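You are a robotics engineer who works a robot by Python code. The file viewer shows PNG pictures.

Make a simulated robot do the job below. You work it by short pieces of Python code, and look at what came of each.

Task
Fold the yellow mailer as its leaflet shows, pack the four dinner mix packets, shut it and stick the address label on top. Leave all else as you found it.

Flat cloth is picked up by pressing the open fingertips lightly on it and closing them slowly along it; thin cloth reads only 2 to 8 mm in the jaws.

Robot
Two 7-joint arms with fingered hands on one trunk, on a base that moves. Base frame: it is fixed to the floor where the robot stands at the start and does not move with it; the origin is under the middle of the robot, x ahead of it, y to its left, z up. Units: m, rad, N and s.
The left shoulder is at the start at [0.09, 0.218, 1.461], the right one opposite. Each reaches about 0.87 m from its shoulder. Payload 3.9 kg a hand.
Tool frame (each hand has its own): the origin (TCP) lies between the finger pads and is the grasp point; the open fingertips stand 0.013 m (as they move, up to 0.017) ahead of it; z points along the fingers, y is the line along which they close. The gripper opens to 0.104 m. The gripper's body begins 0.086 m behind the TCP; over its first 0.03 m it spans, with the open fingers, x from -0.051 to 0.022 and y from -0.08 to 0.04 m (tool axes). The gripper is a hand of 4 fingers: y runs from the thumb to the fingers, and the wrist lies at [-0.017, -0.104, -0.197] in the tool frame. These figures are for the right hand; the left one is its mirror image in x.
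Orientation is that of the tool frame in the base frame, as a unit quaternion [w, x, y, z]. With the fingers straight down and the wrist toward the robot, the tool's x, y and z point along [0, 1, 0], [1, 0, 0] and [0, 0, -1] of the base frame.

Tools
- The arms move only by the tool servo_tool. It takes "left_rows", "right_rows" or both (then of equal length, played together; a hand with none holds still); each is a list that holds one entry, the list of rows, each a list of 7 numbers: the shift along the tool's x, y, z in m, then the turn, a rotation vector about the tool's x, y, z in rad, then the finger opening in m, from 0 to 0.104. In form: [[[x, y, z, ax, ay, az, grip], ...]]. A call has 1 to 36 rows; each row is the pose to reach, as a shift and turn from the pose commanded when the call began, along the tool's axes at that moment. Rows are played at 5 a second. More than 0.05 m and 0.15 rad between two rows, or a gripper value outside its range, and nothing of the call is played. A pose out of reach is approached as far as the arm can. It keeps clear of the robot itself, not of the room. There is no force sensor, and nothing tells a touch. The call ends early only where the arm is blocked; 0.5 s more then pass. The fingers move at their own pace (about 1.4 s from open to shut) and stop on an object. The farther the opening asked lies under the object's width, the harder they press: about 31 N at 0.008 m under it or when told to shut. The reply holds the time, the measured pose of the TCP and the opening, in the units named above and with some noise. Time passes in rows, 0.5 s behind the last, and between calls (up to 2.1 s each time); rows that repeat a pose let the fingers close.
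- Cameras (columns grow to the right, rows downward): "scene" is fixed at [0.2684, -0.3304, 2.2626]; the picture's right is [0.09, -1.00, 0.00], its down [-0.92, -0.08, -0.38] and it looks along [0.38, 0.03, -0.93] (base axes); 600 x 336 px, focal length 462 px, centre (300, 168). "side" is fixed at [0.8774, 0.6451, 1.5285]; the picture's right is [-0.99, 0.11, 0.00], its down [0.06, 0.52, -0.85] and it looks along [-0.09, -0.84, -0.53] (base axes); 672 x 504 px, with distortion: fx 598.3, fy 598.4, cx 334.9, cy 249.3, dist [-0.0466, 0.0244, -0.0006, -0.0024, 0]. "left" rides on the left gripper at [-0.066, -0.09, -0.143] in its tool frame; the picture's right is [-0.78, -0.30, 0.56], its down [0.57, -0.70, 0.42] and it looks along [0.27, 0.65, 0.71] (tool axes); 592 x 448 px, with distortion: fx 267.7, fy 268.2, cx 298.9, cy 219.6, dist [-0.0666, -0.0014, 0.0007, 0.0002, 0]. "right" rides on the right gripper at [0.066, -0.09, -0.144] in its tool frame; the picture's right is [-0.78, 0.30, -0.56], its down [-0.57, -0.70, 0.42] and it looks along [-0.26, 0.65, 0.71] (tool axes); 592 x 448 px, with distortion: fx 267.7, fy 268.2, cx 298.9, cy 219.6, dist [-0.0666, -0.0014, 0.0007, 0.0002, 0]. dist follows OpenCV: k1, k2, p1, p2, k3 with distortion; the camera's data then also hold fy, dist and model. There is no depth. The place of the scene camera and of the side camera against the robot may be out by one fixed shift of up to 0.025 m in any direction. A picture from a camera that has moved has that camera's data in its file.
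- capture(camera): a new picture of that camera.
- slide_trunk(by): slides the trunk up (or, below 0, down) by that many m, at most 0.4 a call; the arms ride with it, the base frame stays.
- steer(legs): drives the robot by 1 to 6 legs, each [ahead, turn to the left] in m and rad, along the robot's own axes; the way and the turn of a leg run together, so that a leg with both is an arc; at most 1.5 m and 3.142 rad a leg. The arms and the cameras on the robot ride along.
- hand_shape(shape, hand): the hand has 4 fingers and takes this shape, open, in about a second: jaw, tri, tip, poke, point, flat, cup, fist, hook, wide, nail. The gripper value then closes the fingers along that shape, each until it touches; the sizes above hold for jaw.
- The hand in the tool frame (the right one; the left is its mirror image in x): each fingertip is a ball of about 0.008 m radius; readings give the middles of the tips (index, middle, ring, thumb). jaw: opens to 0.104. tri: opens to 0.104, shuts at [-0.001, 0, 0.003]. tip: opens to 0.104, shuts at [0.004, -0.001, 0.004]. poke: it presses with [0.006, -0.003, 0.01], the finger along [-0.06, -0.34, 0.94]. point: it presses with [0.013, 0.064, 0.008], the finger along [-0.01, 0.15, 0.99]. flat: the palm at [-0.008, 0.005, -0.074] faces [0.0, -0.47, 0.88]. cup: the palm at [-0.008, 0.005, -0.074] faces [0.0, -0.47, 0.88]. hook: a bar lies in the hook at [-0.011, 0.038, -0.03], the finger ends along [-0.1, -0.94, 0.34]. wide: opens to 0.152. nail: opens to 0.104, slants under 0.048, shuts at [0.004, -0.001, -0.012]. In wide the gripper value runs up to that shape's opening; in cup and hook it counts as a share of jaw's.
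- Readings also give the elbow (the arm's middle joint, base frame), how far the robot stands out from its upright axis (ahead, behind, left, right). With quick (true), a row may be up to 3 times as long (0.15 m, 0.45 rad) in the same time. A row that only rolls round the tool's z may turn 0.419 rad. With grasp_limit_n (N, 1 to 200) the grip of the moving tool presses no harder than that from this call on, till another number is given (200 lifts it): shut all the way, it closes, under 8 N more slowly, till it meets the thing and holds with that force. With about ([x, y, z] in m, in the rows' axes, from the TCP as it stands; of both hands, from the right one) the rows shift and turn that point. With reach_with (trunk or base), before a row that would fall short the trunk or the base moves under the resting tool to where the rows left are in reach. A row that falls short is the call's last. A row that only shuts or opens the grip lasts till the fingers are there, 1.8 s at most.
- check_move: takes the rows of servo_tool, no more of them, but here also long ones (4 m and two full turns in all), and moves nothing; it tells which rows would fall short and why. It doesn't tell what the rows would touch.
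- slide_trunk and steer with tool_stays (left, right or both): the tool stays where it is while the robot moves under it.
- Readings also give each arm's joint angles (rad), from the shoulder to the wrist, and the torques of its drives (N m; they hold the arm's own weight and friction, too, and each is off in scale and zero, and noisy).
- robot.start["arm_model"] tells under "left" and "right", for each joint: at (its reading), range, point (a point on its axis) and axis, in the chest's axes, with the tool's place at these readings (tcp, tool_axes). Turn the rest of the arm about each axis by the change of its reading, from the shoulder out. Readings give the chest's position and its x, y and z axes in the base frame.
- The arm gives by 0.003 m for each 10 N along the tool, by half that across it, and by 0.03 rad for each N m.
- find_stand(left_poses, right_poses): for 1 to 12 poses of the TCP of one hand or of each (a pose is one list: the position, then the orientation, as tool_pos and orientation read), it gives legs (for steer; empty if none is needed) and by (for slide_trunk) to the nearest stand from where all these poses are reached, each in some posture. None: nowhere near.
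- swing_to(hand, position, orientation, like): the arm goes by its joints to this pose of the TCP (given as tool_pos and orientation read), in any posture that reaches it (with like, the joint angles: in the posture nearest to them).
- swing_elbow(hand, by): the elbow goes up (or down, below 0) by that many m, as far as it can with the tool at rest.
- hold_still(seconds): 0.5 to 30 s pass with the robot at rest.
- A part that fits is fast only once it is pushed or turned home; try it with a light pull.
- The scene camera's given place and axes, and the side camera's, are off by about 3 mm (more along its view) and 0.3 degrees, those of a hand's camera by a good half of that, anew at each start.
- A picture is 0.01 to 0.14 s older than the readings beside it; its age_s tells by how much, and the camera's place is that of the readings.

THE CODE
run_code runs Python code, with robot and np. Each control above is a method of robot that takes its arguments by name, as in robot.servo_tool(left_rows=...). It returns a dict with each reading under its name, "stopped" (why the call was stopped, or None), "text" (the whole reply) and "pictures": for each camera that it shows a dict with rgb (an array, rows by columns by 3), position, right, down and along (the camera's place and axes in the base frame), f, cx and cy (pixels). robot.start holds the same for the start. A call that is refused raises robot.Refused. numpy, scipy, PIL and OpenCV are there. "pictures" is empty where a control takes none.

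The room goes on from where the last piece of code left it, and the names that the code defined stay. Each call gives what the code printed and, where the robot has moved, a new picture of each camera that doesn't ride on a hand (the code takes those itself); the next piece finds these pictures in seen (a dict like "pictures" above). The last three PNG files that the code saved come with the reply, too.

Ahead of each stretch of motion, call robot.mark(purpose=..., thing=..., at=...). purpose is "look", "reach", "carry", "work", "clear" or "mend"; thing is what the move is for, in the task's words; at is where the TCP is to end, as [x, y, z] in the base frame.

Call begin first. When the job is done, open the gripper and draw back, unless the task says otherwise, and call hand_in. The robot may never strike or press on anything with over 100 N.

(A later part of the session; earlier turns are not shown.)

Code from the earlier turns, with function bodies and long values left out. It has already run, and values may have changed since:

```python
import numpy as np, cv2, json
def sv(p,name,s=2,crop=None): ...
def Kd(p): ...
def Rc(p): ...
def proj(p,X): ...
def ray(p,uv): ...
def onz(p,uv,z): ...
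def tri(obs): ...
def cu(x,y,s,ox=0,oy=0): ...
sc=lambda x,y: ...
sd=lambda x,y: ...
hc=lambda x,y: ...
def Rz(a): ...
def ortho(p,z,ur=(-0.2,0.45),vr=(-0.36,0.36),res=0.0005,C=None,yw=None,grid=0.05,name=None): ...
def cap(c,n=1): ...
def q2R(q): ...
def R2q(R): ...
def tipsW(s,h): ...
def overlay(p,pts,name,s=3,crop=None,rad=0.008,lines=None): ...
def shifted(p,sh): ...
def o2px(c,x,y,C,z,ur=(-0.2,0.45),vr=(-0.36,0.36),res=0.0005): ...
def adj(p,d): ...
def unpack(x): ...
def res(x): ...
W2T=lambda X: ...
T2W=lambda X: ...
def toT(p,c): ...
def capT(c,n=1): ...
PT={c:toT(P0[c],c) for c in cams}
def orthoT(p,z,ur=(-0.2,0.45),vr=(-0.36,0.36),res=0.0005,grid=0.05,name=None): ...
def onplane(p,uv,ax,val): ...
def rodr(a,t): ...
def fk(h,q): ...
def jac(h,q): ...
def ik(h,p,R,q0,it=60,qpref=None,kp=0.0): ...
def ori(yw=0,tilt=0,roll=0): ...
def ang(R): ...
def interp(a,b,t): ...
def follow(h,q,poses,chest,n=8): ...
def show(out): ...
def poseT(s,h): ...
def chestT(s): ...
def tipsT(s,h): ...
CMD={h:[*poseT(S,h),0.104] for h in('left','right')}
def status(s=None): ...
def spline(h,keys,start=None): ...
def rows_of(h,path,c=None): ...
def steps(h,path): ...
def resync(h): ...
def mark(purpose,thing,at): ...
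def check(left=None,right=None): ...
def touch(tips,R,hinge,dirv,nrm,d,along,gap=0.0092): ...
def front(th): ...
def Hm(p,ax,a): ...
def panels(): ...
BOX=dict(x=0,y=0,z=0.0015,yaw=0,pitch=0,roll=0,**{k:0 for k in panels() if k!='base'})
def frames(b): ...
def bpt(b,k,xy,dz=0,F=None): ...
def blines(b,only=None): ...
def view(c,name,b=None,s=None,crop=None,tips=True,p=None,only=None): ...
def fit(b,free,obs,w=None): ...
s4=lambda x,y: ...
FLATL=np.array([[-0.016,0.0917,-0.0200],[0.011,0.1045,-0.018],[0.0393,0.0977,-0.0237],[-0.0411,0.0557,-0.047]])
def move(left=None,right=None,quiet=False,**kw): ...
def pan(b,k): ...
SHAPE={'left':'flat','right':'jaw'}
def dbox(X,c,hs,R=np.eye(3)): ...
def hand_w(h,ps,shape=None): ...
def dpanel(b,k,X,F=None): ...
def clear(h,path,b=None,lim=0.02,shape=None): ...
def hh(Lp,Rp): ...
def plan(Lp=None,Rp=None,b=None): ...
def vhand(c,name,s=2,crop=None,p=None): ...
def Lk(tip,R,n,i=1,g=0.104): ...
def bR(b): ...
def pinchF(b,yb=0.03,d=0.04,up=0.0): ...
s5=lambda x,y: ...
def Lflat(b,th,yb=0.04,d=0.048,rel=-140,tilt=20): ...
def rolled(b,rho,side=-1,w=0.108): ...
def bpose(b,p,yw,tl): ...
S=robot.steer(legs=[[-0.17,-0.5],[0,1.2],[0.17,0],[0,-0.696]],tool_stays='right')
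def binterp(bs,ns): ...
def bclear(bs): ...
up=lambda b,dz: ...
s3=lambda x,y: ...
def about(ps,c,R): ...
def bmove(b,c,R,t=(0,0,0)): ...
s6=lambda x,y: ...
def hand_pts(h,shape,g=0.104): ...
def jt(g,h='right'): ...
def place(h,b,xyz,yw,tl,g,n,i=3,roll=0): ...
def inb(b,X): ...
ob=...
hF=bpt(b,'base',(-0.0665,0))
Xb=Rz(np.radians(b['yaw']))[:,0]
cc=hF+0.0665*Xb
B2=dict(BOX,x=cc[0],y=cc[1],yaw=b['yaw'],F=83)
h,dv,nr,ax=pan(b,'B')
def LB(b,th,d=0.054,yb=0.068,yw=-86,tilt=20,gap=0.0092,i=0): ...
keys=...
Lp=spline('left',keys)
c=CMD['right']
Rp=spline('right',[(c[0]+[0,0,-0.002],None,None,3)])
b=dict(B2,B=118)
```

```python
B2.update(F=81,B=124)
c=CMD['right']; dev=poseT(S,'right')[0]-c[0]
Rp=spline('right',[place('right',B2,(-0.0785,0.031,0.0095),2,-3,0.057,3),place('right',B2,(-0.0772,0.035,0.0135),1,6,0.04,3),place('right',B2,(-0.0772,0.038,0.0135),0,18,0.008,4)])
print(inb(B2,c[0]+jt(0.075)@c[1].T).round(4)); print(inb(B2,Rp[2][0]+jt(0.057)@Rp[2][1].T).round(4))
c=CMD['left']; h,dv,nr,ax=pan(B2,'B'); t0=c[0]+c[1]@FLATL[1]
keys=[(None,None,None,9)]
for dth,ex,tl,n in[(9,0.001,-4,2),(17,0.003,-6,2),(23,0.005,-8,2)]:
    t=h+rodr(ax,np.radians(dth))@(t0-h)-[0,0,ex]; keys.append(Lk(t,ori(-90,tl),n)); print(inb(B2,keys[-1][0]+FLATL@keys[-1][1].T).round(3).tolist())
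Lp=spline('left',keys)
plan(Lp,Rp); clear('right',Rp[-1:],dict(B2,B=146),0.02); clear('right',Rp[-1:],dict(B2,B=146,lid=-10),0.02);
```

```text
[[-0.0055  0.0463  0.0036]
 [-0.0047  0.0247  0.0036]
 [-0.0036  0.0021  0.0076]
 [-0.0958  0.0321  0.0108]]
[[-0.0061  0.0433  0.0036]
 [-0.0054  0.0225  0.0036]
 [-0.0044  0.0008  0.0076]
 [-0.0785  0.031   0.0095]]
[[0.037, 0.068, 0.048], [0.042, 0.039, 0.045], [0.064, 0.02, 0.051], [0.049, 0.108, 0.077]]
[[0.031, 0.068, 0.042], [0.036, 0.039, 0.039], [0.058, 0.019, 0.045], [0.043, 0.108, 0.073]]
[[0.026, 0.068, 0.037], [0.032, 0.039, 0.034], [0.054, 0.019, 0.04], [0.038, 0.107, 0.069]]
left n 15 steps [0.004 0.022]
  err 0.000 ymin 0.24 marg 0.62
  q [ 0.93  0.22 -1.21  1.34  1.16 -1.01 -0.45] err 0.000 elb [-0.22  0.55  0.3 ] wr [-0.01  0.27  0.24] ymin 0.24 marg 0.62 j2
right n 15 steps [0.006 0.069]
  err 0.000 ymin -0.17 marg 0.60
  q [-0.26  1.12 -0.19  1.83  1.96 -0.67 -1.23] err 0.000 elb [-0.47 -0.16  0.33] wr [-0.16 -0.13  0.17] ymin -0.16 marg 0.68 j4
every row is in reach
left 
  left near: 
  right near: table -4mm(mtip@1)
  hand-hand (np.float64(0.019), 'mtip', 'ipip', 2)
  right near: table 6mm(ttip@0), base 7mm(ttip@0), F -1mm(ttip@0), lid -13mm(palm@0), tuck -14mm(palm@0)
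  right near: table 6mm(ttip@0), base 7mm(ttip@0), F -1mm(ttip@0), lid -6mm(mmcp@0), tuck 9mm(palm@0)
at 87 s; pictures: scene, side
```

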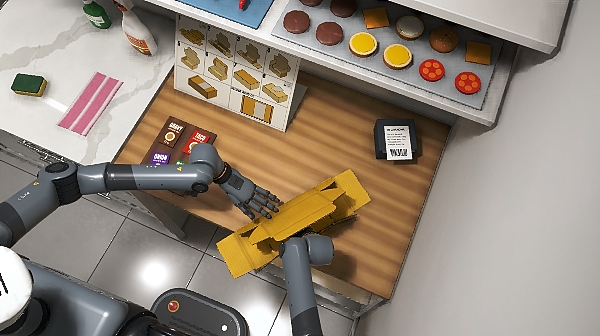

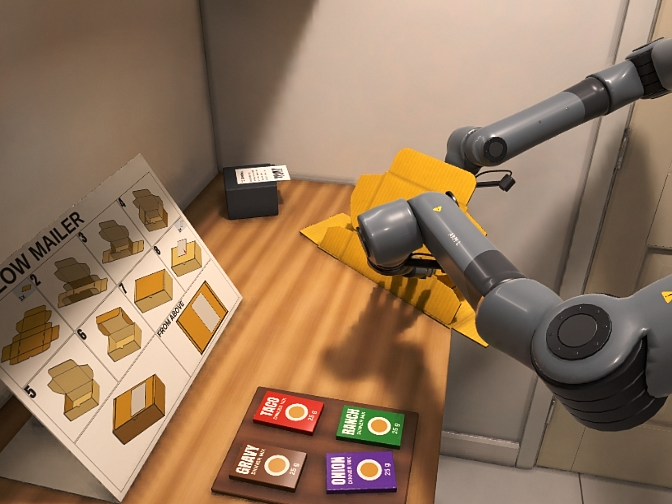

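```python
Rp=spline('right',[place('right',B2,(-0.0785,0.031,0.0095),2,-3,0.057,3),place('right',B2,(-0.0772,0.035,0.0135),1,9,0.04,3),place('right',B2,(-0.0772,0.038,0.0135),0,28,0.008,4)])
keys[0]=(None,None,None,9); Lp=spline('left',keys)
plan(Lp,Rp); clear('right',Rp[-1:],dict(B2,B=146,lid=-6),0.02)
mark('work','back wall of the yellow mailer',Lp[-1][0])
move(Lp,Rp); print(inb(B2,tipsT(S,'right')).round(4),inb(B2,tipsT(S,'left')).round(4),S['right_joint torques'],S['left_joint torques'],np.round((np.array(S['left_fingertips'])-FLATL)*1000,1),S['stands out'])
b=dict(B2,B=145,lid=-6)
view('side','o3.png',b,3,(200,120,620,440)); view('right','o2.png',b); view('scene','o1.png',b,5,(200,110,400,300));
```

```text
left n 15 steps [0.004 0.022]
  err 0.000 ymin 0.24 marg 0.62
  q [ 0.93  0.22 -1.21  1.34  1.16 -1.01 -0.45] err 0.000 elb [-0.22  0.55  0.3 ] wr [-0.01  0.27  0.24] ymin 0.24 marg 0.62 j2
right n 15 steps [0.006 0.109]
  err 0.000 ymin -0.17 marg 0.61
  q [-0.3   0.98 -0.06  1.72  2.14 -0.8  -1.5 ] err 0.000 elb [-0.49 -0.14  0.3 ] wr [-0.17 -0.15  0.15] ymin -0.15 marg 0.72 j5
every row is in reach
left 
  left near: 
  right near: table -4mm(mtip@1)
  hand-hand (np.float64(0.019), 'mtip', 'ipip', 2)
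  right near: table 6mm(ttip@0), base 7mm(ttip@0), F -1mm(ttip@0), lid -4mm(mmcp@0), tuck 3mm(mmcp@0)
t 90.1 stopped None chest [-0.529  0.32   0.463]
left flat [-0.0276  0.1975  0.0344] [-89.7  -6.1   0.2] w 0.0962 dev [3.  2.3 4.1] [-1.9 -0.2  0.3] elb [-0.22  0.56  0.3 ] q [0.911, 0.248, -1.185, 1.374, 1.162, -0.995, -0.463]
   tips [[-0.0444, 0.0992, 0.0509], [-0.0159, 0.0919, 0.0418], [0.0122, 0.0988, 0.048], [-0.0685, 0.137, 0.0751]]
right jaw [-0.0792  0.0079  0.0256] [53.8 27.8  0.1] w 0.0102 dev [-1.2  0.1  4. ] [-0.1  0.2 -0.1] elb [-0.49 -0.14  0.3 ] q [-0.319, 0.962, -0.037, 1.74, 2.115, -0.81, -1.477]
   tips [[-0.0794, 0.0211, 0.0277], [-0.0633, 0.0114, 0.0281], [-0.047, -0.0015, 0.0303], [-0.0819, 0.0044, 0.0209]]
[[-0.058   0.047   0.0277]
 [-0.0563  0.0283  0.0281]
 [-0.0572  0.0075  0.0303]
 [-0.073   0.0393  0.0209]] [[0.0258 0.0646 0.0509]
 [0.0366 0.0373 0.0418]
 [0.0587 0.0187 0.048 ]
 [0.0421 0.1063 0.0751]] [5.39, 10.8, 8.19, 5.45, 0.93, -0.26, -0.04] [13.33, -3.07, 3.26, 6.21, 0.24, 0.42, -0.11] [[-1.2  4.2 -6.8]
 [ 0.2 -0.2 -0.5]
 [ 0.  -0.8 -0.2]
 [ 0.   0.   0. ]] [0.56, 0.242, 0.303, 0.541]
at 91 s; pictures: scene, side, o3.png, o2.png, o1.png
```

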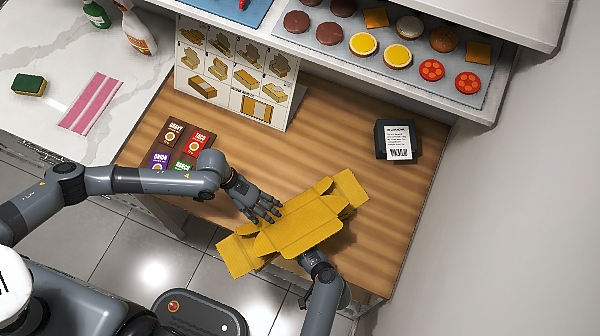

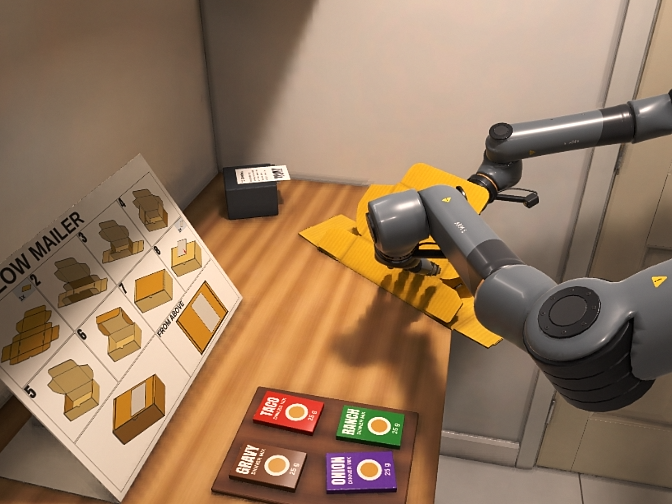

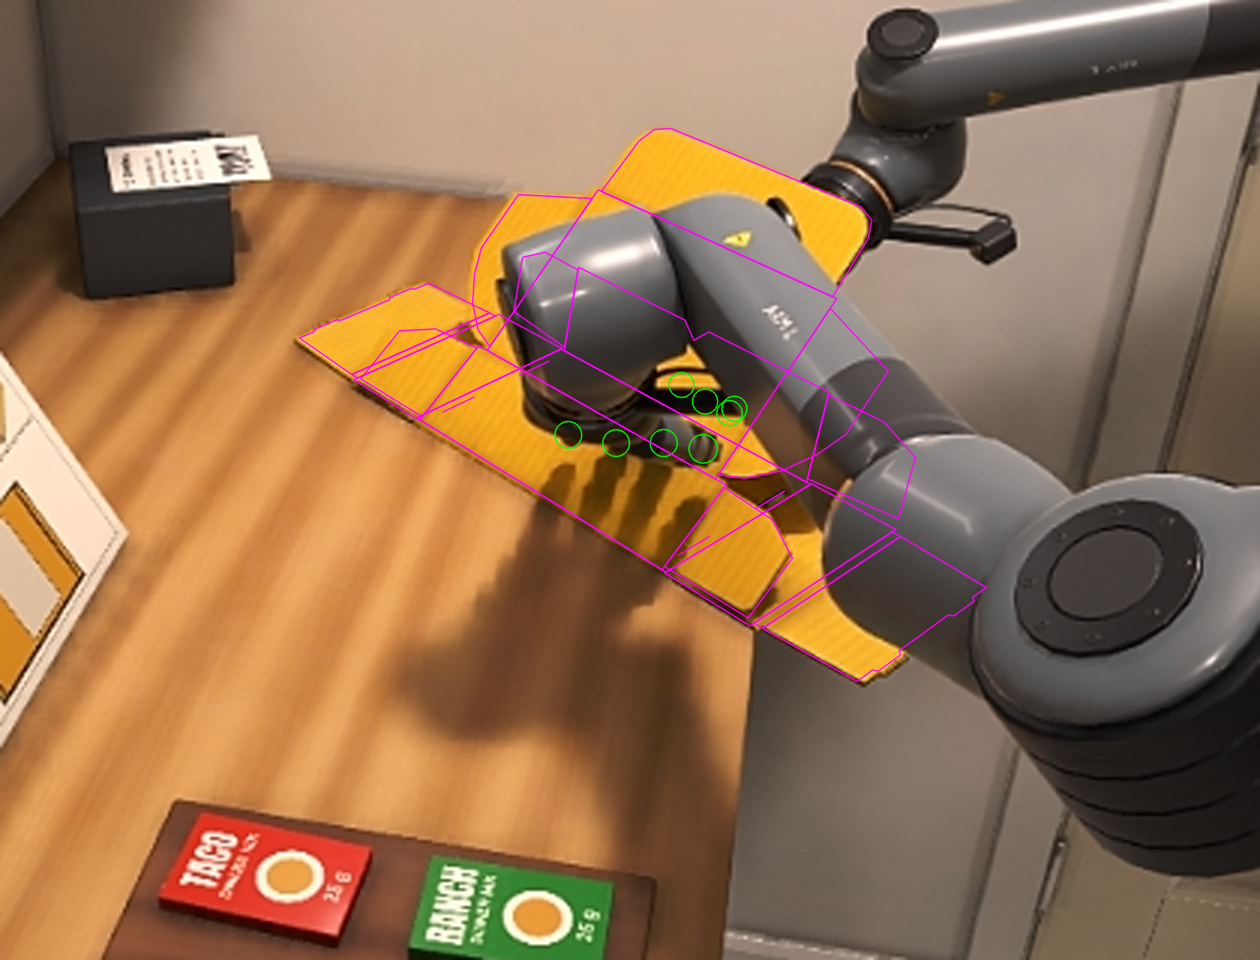

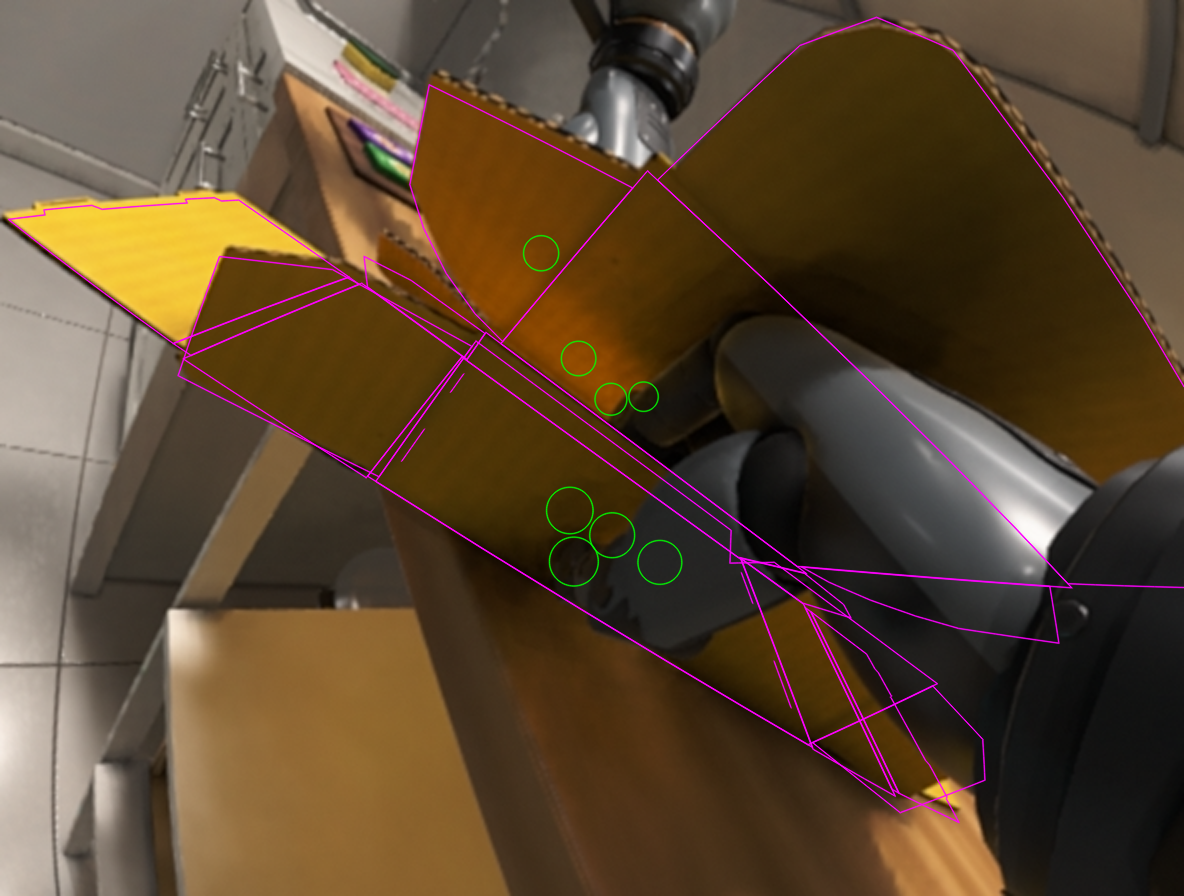

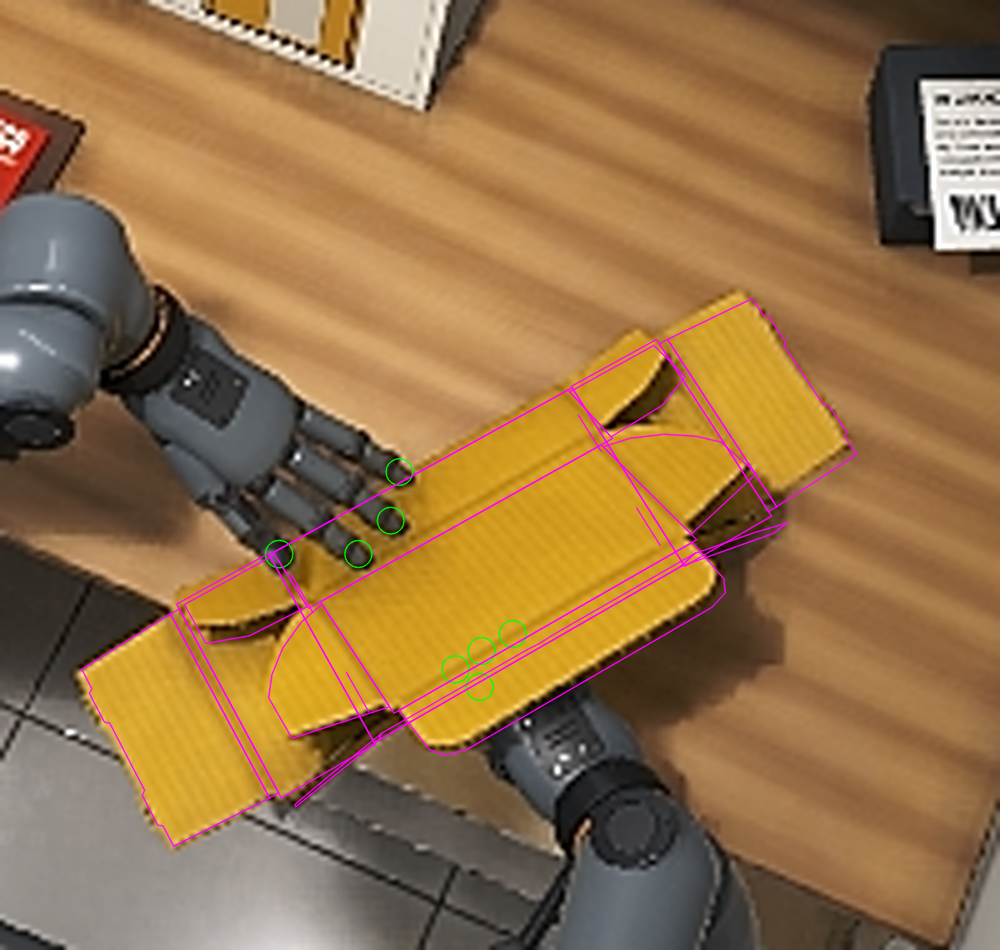

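```python
c=CMD['left']; Xb=bR(B2)[:,0]
Lp=spline('left',[(c[0]-0.004*Xb+[0,0,-0.011],None,None,3)])
mark('work','back wall of the yellow mailer',Lp[-1][0])
move(Lp); print(inb(B2,tipsT(S,'right')).round(4),inb(B2,tipsT(S,'left')).round(4),S['right_joint torques'],S['left_joint torques'],np.round((np.array(S['left_fingertips'])-FLATL)*1000,1),S['stands out'])
B2.update(x=-0.0065,y=0.0425,yaw=54.8)
b=dict(B2,B=145,lid=-4,eBL=-22,eBR=-22)
view('side','o3.png',b,3,(200,120,620,440)); view('right','o2.png',b); view('scene','o1.png',b,5,(200,110,400,300));
```

```text
t 92.4 stopped None chest [-0.53   0.32   0.463]
left flat [-0.0307  0.1939  0.0258] [-89.5  -4.8  -0.1] w 0.0962 dev [2.2 1.9 6.5] [-3.3  0.1  0.5] elb [-0.22  0.56  0.29] q [0.895, 0.237, -1.185, 1.354, 1.166, -0.969, -0.48]
   tips [[-0.047, 0.095, 0.0447], [-0.019, 0.0866, 0.0369], [0.0096, 0.0957, 0.0415], [-0.0712, 0.1341, 0.0681]]
right jaw [-0.0794  0.0077  0.0259] [53.9 28.1 -0. ] w 0.0103 dev [-1.5 -0.1  4.3] [ 0.1 -0.  -0.1] elb [-0.49 -0.14  0.3 ] q [-0.319, 0.958, -0.033, 1.737, 2.119, -0.812, -1.482]
   tips [[-0.0804, 0.0196, 0.0279], [-0.0636, 0.0113, 0.0285], [-0.0488, -0.0007, 0.0311], [-0.0823, 0.0026, 0.0223]]
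[[-0.0598  0.0469  0.0279]
 [-0.0566  0.0284  0.0285]
 [-0.0576  0.0094  0.0311]
 [-0.0747  0.0386  0.0223]] [[0.0208 0.0643 0.0447]
 [0.0305 0.0367 0.0369]
 [0.0547 0.0189 0.0415]
 [0.0383 0.1068 0.0681]] [5.46, 10.59, 8.06, 6.15, 1.15, -0.24, -0.02] [10.54, -3.48, 1.93, 4.58, 0.05, -0.07, -0.09] [[-1.3  5.2 -7. ]
 [-0.3  1.6 -2. ]
 [ 0.  -0.8 -0.2]
 [ 0.   0.   0. ]] [0.558, 0.242, 0.303, 0.541]
at 94 s; pictures: scene, side, o3.png, o2.png, o1.png
```

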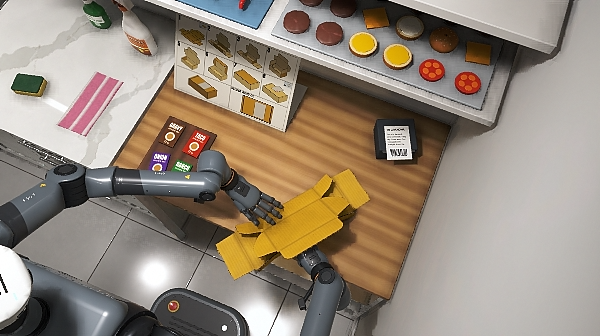

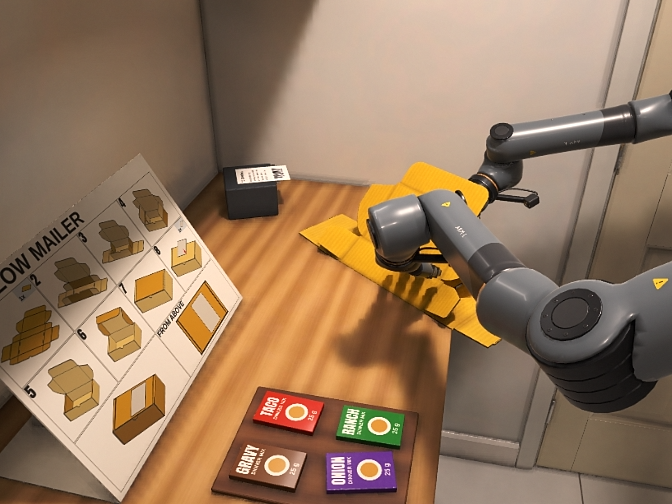

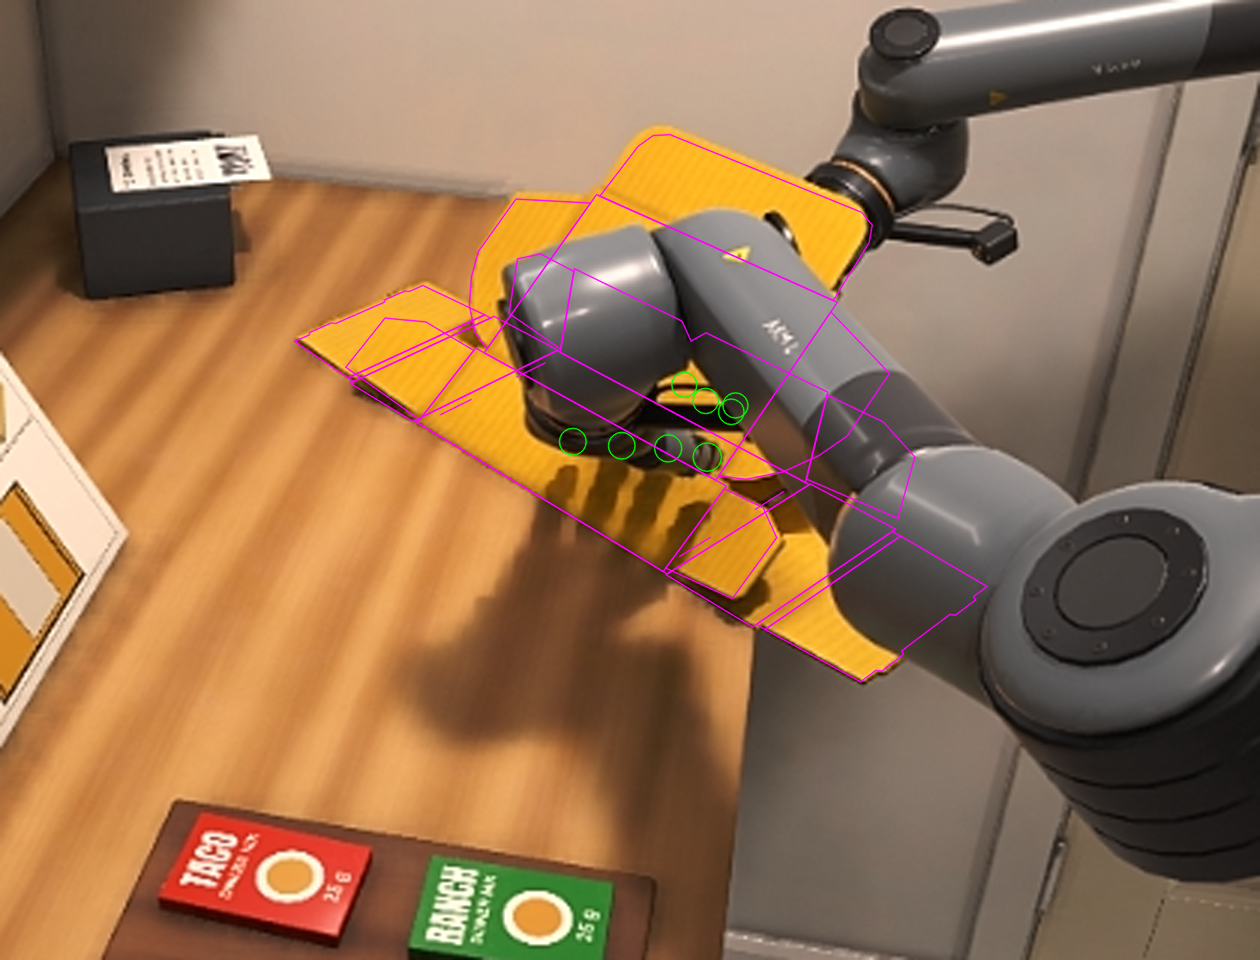

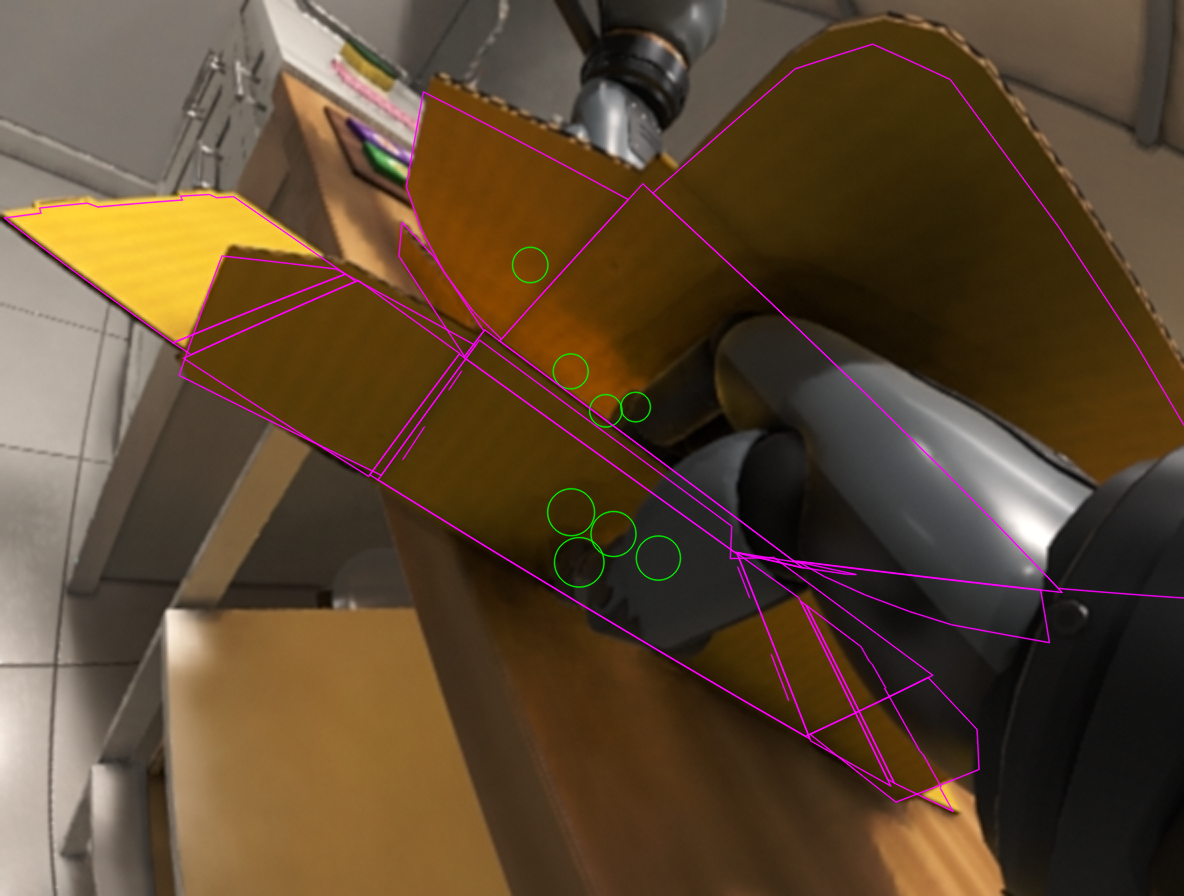

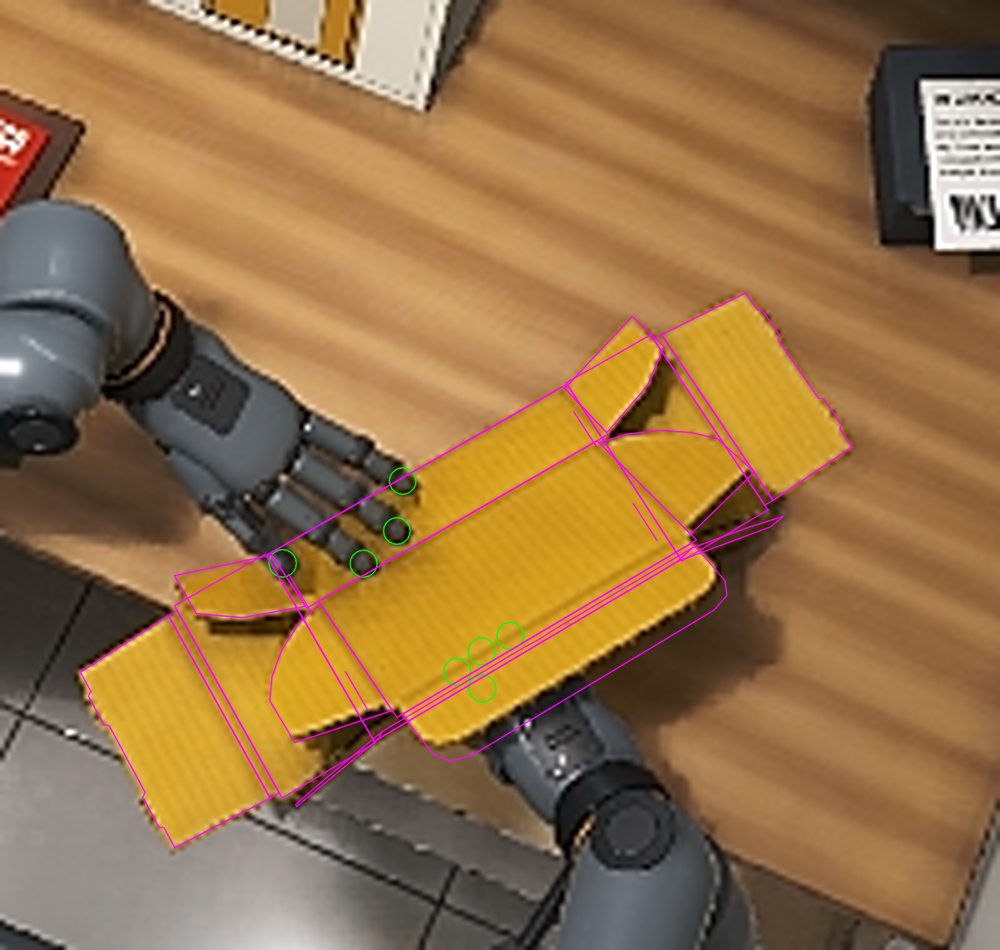

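```python
c=CMD['left']; p1=c[0]-0.002*Xb+[0,0,-0.007]
keys=[(p1,None,None,2),(p1,None,None,1),(*LB(B2,128,0.06,yw=-90,tilt=-4),3),(*LB(B2,104,0.06,yw=-89,tilt=2),3),(*LB(B2,80,0.058,yw=-88,tilt=8),3),(*LB(B2,58,0.058,yb=0.09,yw=-86,tilt=12),3)]
Lp=spline('left',keys); plan(Lp,None)
mark('work','back wall of the yellow mailer',p1)
move(Lp[:3],quiet=True); PS1=capT('scene',2); status()
mark('clear','back wall of the yellow mailer',Lp[-1][0])
move(Lp[3:])
b=dict(B2,B=82,lid=0,eBL=-10,eBR=-10)
view('side','o3.png',b,3,(200,90,620,410)); view('right','o2.png',b); view('scene','o1.png',b,5,(200,110,400,300));
```

```text
left n 15 steps [0.015 0.037]
  err 0.000 ymin 0.24 marg 0.59
  q [ 0.68  0.44 -1.    1.44  1.43 -0.81 -0.86] err 0.000 elb [-0.26  0.63  0.27] wr [-0.    0.41  0.18] ymin 0.37 marg 0.84 j2
every row is in reach
left 
  left near: table 8mm(mtip@1)
  hand-hand (np.float64(0.063), 'itip', 'id', 0)
t 95.0 stopped None chest [-0.53   0.32   0.463]
left flat [-0.0318  0.1913  0.0227] [-89.6  -4.1  -0.1] w 0.0962 dev [ 2.3  0.9 10.4] [-3.9  0.1  0.4] elb [-0.22  0.56  0.29] q [0.888, 0.23, -1.187, 1.346, 1.166, -0.955, -0.49]
   tips [[-0.0477, 0.0937, 0.0408], [-0.0198, 0.0856, 0.0345], [0.0082, 0.0933, 0.0396], [-0.0724, 0.1321, 0.0657]]
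right jaw [-0.0797  0.0078  0.0256] [53.7 28.1 -0.1] w 0.0104 dev [-1.7  0.1  4. ] [ 0.1 -0.1 -0.3] elb [-0.49 -0.14  0.3 ] q [-0.319, 0.956, -0.033, 1.737, 2.119, -0.813, -1.484]
   tips [[-0.0806, 0.0212, 0.0279], [-0.0638, 0.0104, 0.0281], [-0.0491, -0.0007, 0.0308], [-0.0826, 0.0028, 0.022]]
t 99.2 stopped None chest [-0.528  0.317  0.462]
left flat [-0.0083  0.2658  0.0063] [-86.3  11.6   0.2] w 0.0 dev [ 1.2 -0.9 -0.9] [ 0.4 -0.1 -0.3] elb [-0.26  0.63  0.27] q [0.688, 0.447, -1.004, 1.436, 1.429, -0.806, -0.864]
   tips [[-0.0182, 0.1771, 0.0466], [0.0088, 0.1693, 0.0425], [0.0366, 0.1784, 0.0492], [-0.0466, 0.218, 0.0634]]
right jaw [-0.0784  0.0079  0.0215] [53.8 28.  -0. ] w 0.0078 dev [-0.5  0.2 -0.1] [-0.   0.  -0.2] elb [-0.49 -0.14  0.3 ] q [-0.318, 0.974, -0.049, 1.744, 2.131, -0.794, -1.485]
   tips [[-0.0774, 0.0228, 0.0237], [-0.0624, 0.0119, 0.0229], [-0.0471, -0.002, 0.0273], [-0.0841, 0.0004, 0.013]]
at 99 s; pictures: scene, side, o3.png, o2.png, o1.png
```

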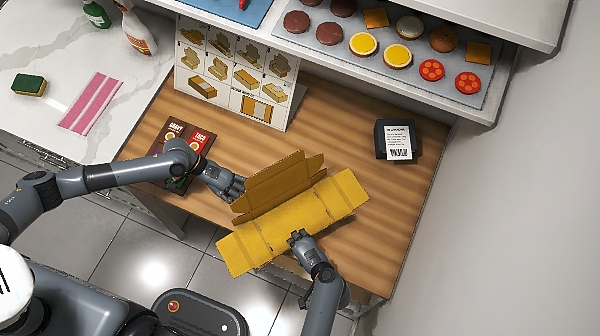

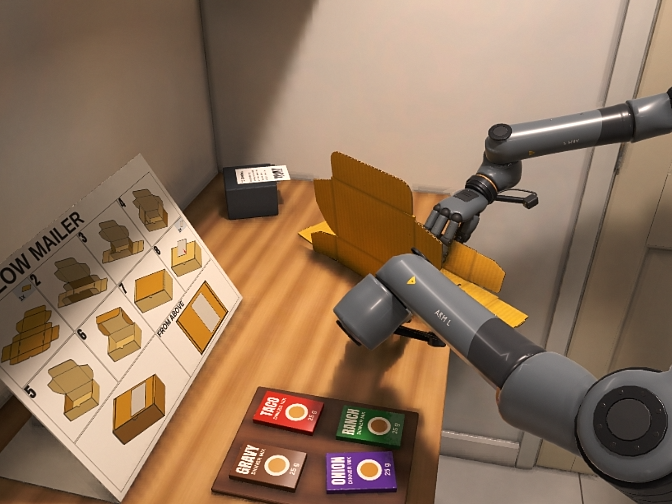

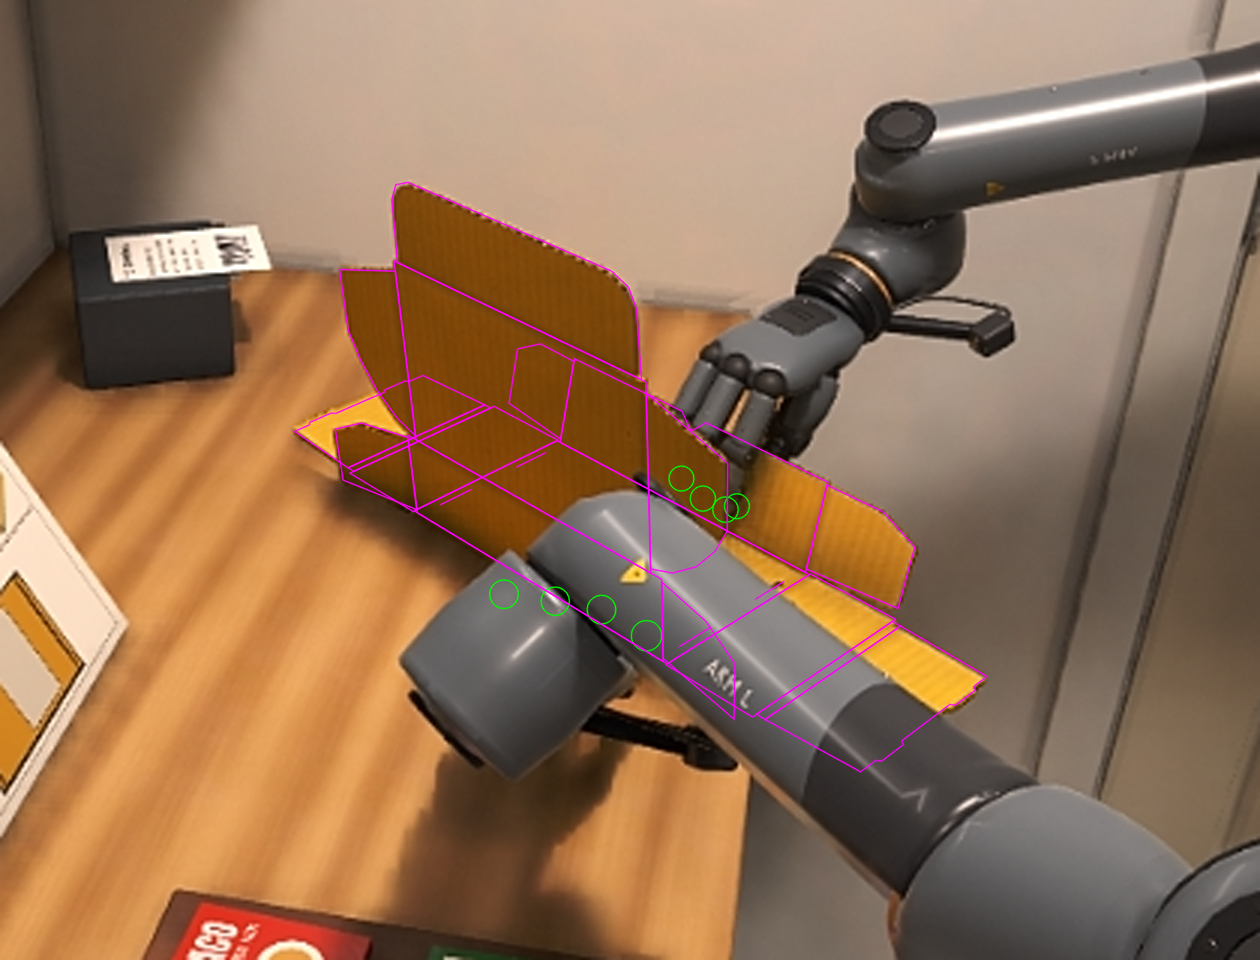

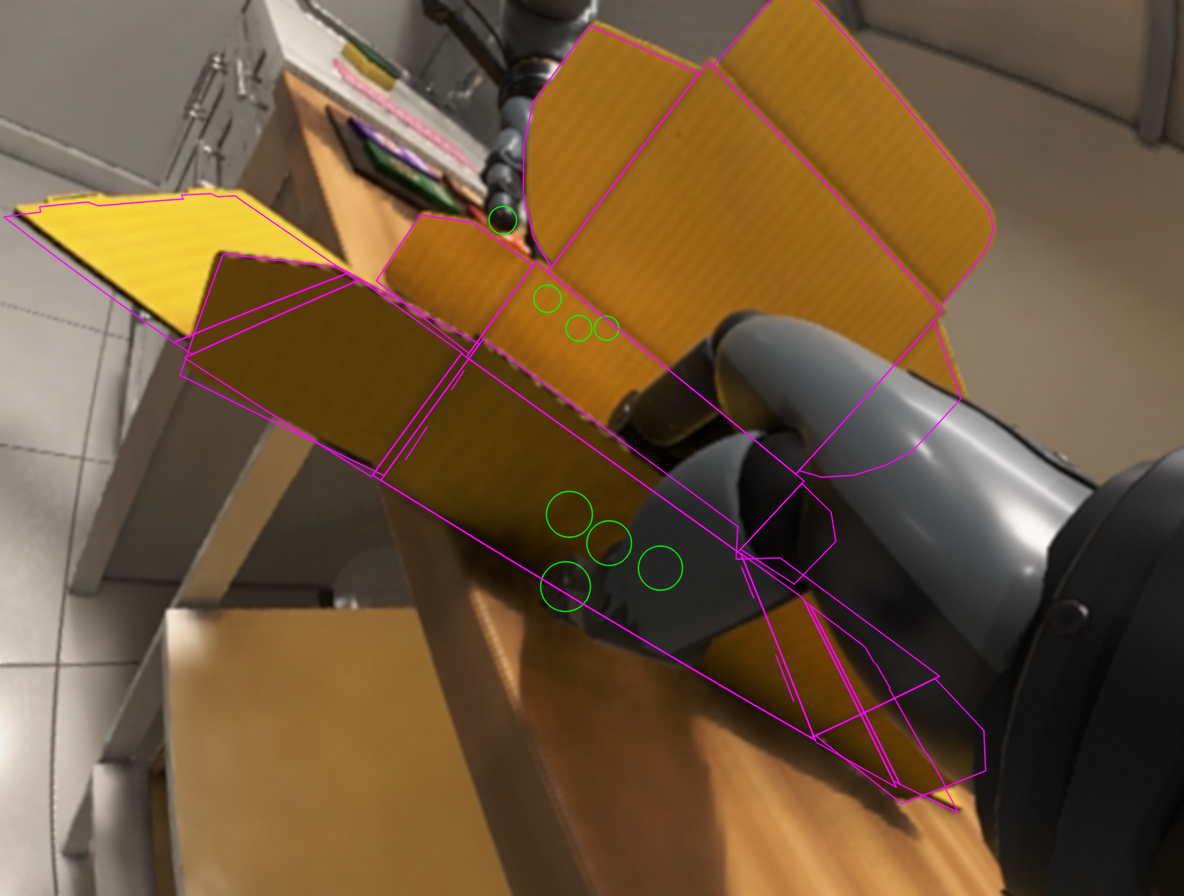

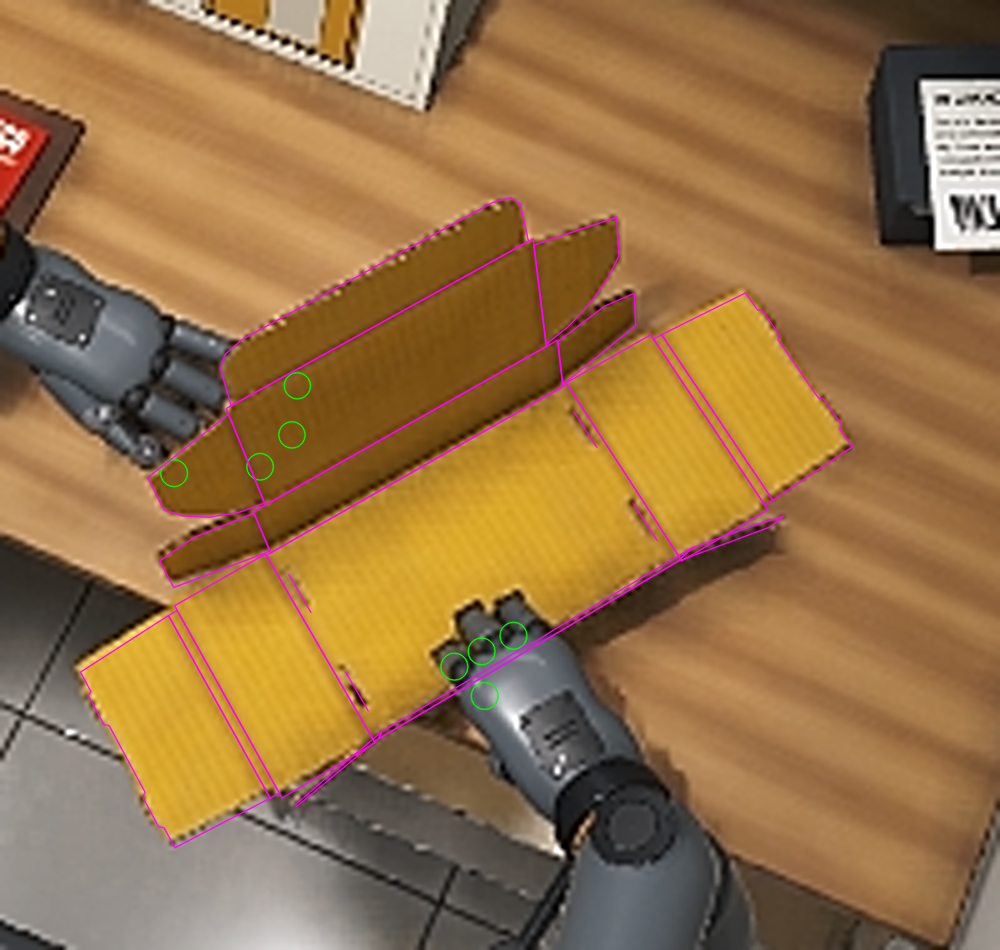

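```python
BOX=dict(B2,B=82,F=82,lid=0,eBL=-10,eBR=-10,x=-0.006,y=0.044,yaw=54.6)
SHAPE['left']='jaw'
def ear_pose(b,k,e,s,yw,z=0.036,h='left',g=0.104,tl=0,gap=0.0105,idx=None):
    """open fingers upright against the ear's outer face"""
    hh_,dv,nr,ax=pan(dict(b,**{k:e}),k); R=Rz(np.radians(b['yaw']))@ori(yw,tl); T=jt(g,h)[:3]@R.T
    i=int(np.argmin(T@nr)) if idx is None else idx
    q=hh_+s*dv+gap*nr; q=q+ax*(z-q[2])/ax[2]
    return q-T[i],R,g
def side_pose(b,S_,phi,d,tau,g=None,zt=None,h='left',x=0.0,gap=0.009):
    """middle fingertip on the inner wall; with zt, tilt and opening follow from the thumb on the outer wall"""
    n='L' if h=='left' else 'R'; sg=1 if h=='left' else -1
    bb=dict(b,**{'S'+n:S_,'r'+n:phi/2,'I'+n:phi/2}); hh_,dv,nr,ax=pan(bb,'I'+n); Xb=bR(b)[:,0]
    q=hh_+d*dv+gap*nr+x*Xb
    if zt is not None:
        h2,d2,n2,_=pan(bb,'S'+n); t=h2+zt*d2+gap*n2; v=inb(b,q)-inb(b,t); g=float(np.hypot(v[1],v[2])-0.016); tau=float(np.degrees(np.arctan2(v[2],-sg*v[1])))
    R=Rz(np.radians(b['yaw']))@ori(-90*sg,tau); return (q-R@jt(g,h)[1],R,g),bb,tau
ROLL=[(-6,0,0.05,80,0.104,None),(20,6,0.05,76,0.104,None),(50,10,0.052,70,0.104,None),(75,10,0.052,66,0.104,None),(91,14,0.052,62,0.1,None),(92,50,0.05,52,0.085,None),(91,90,0.047,None,None,0.034),(90,135,0.043,None,None,0.032),(90,160,0.04,None,None,0.03),(90,180,0.038,None,None,0.027)]
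for cy,cz in[(0.044,0.46),(0.17,0.46),(0.17,0.38)]:
    b=dict(BOX,y=cy); ch=chestT(S); ch=(np.r_[ch[0][:2],cz],ch[1]); print(cy,cz)
    P=[ear_pose(b,'eBL',-15,0.05,-95),ear_pose(b,'eBL',150,0.045,-95),ear_pose(b,'eFL',-15,0.05,-60),ear_pose(b,'eFL',150,0.042,-60)]+[side_pose(b,*r)[0] for r in ROLL[::3]]
    show(follow('left',np.array(S['left_joint angles']),[p[:2] for p in P],ch))
    show(follow('right',np.array(S['right_joint angles']),[place('right',b,(-0.095,-0.03,0.013),0,-3,0.075,1)[:2]],ch))
```

```text
0.044 0.46
  q [ 0.27  0.38 -1.08  1.95  0.1  -1.14  0.53] err 0.000 elb [-0.37  0.62  0.2 ] wr [-0.18  0.34  0.24] ymin 0.32 marg 0.56 j4
  q [ 0.42  0.02 -1.18  1.58  0.01 -1.15  0.64] err 0.000 elb [-0.34  0.52  0.2 ] wr [-0.18  0.21  0.23] ymin 0.19 marg 0.42 j2
  q [ 0.96 -0.34 -1.79  1.35  0.33 -1.59  1.97] err 0.010 elb [-0.27  0.4   0.29] wr [-0.35  0.06  0.23] ymin 0.06 marg 0.06 j2
  q [ 1.03 -0.15 -1.69  1.39  0.35 -1.47  1.85] err 0.000 elb [-0.24  0.44  0.3 ] wr [-0.25  0.1   0.24] ymin 0.05 marg 0.25 j2
  q [ 0.48 -0.15 -2.53  0.49 -1.11 -1.75  2.81] err 0.034 elb [-0.36  0.48  0.2 ] wr [-0.38  0.32 -0.11] ymin 0.12 marg 0.04 j3
  q [ 0.99  0.06 -2.24  1.3  -0.97 -1.59  2.45] err 0.006 elb [-0.23  0.51  0.28] wr [-0.32  0.27  0.05] ymin 0.24 marg 0.32 j3
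  q [ 1.19  0.12 -2.01  1.47 -0.41 -1.08  2.17] err 0.000 elb [-0.19  0.51  0.34] wr [-0.23  0.21  0.16] ymin 0.18 marg 0.52 j2
  q [ 1.41  0.06 -1.89  1.48  0.67 -0.86  1.58] err 0.000 elb [-0.18  0.47  0.4 ] wr [-0.16  0.16  0.24] ymin 0.14 marg 0.46 j2
  q [ 0.2   1.19 -0.58  1.7   1.54 -0.79 -0.72] err 0.000 elb [-0.37 -0.16  0.35] wr [-0.05 -0.1   0.21] ymin -0.17 marg 0.81 j4
0.17 0.46
  q [ 0.13  0.73 -0.91  2.17  0.29 -1.01  0.4 ] err 0.000 elb [-0.42  0.72  0.23] wr [-0.18  0.46  0.24] ymin 0.38 marg 0.35 j4
  q [ 0.27  0.37 -1.08  1.93  0.1  -1.13  0.52] err 0.000 elb [-0.37  0.62  0.2 ] wr [-0.18  0.34  0.23] ymin 0.31 marg 0.58 j4
  q [-0.02 -0.06 -1.41  1.67 -0.64 -1.52  1.24] err 0.000 elb [-0.47  0.5   0.17] wr [-0.35  0.18  0.23] ymin 0.17 marg 0.34 j2
  q [ 0.1  -0.01 -1.18  1.71 -0.48 -1.44  1.08] err 0.000 elb [-0.43  0.51  0.17] wr [-0.25  0.22  0.24] ymin 0.18 marg 0.39 j2
  q [ 0.33  0.28 -1.82  0.74 -1.92 -1.62  2.83] err 0.029 elb [-0.38  0.6   0.19] wr [-0.37  0.44 -0.12] ymin 0.25 marg 0.17 j7
  q [ 0.55  0.62 -1.74  1.54 -1.68 -1.22  2.45] err 0.000 elb [-0.32  0.68  0.25] wr [-0.32  0.4   0.05] ymin 0.37 marg 0.55 j7
  q [ 0.66  0.58 -1.61  1.75 -0.82 -0.81  1.82] err 0.000 elb [-0.28  0.66  0.26] wr [-0.23  0.34  0.16] ymin 0.31 marg 0.77 j4
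  q [ 1.    0.49 -1.65  1.84  0.39 -1.02  1.28] err 0.000 elb [-0.21  0.62  0.33] wr [-0.16  0.29  0.24] ymin 0.27 marg 0.67 j4
  q [ 0.31  1.06 -0.77  1.86  1.14 -0.76 -0.28] err 0.000 elb [-0.35 -0.14  0.32] wr [-0.05  0.03  0.21] ymin -0.17 marg 0.65 j4
0.17 0.38
  q [ 0.25  0.83 -0.88  2.36  0.42 -1.17  0.5 ] err 0.000 elb [-0.39  0.74  0.18] wr [-0.18  0.46  0.24] ymin 0.38 marg 0.16 j4
  q [ 0.45  0.45 -1.09  2.12  0.24 -1.31  0.64] err 0.000 elb [-0.32  0.64  0.14] wr [-0.18  0.34  0.23] ymin 0.31 marg 0.39 j4
  q [ 0.28 -0.06 -1.49  1.87 -0.39 -1.84  1.33] err 0.000 elb [-0.38  0.5   0.1 ] wr [-0.35  0.18  0.23] ymin 0.17 marg 0.17 j6
  q [ 0.36  0.06 -1.25  1.91 -0.26 -1.72  1.18] err 0.000 elb [-0.35  0.53  0.11] wr [-0.25  0.22  0.24] ymin 0.18 marg 0.29 j6
  q [ 0.32  0.47 -1.68  1.09 -2.05 -1.56  2.73] err 0.000 elb [-0.38  0.65  0.12] wr [-0.37  0.44 -0.15] ymin 0.25 marg 0.27 j7
  q [ 0.47  0.76 -1.57  1.85 -1.67 -1.05  2.29] err 0.000 elb [-0.34  0.72  0.18] wr [-0.32  0.4   0.05] ymin 0.37 marg 0.67 j4
  q [ 0.63  0.63 -1.47  1.99 -0.61 -0.88  1.52] err 0.000 elb [-0.29  0.68  0.19] wr [-0.23  0.34  0.16] ymin 0.31 marg 0.52 j4
  q [ 0.96  0.52 -1.43  2.01  0.48 -1.23  1.12] err 0.000 elb [-0.21  0.63  0.24] wr [-0.16  0.29  0.24] ymin 0.27 marg 0.50 j4
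  q [ 0.35  1.21 -0.69  2.03  1.23 -0.85 -0.19] err 0.000 elb [-0.35 -0.16  0.28] wr [-0.05  0.03  0.21] ymin -0.18 marg 0.48 j4
at 99 s; pictures: none, as the robot has not moved
```

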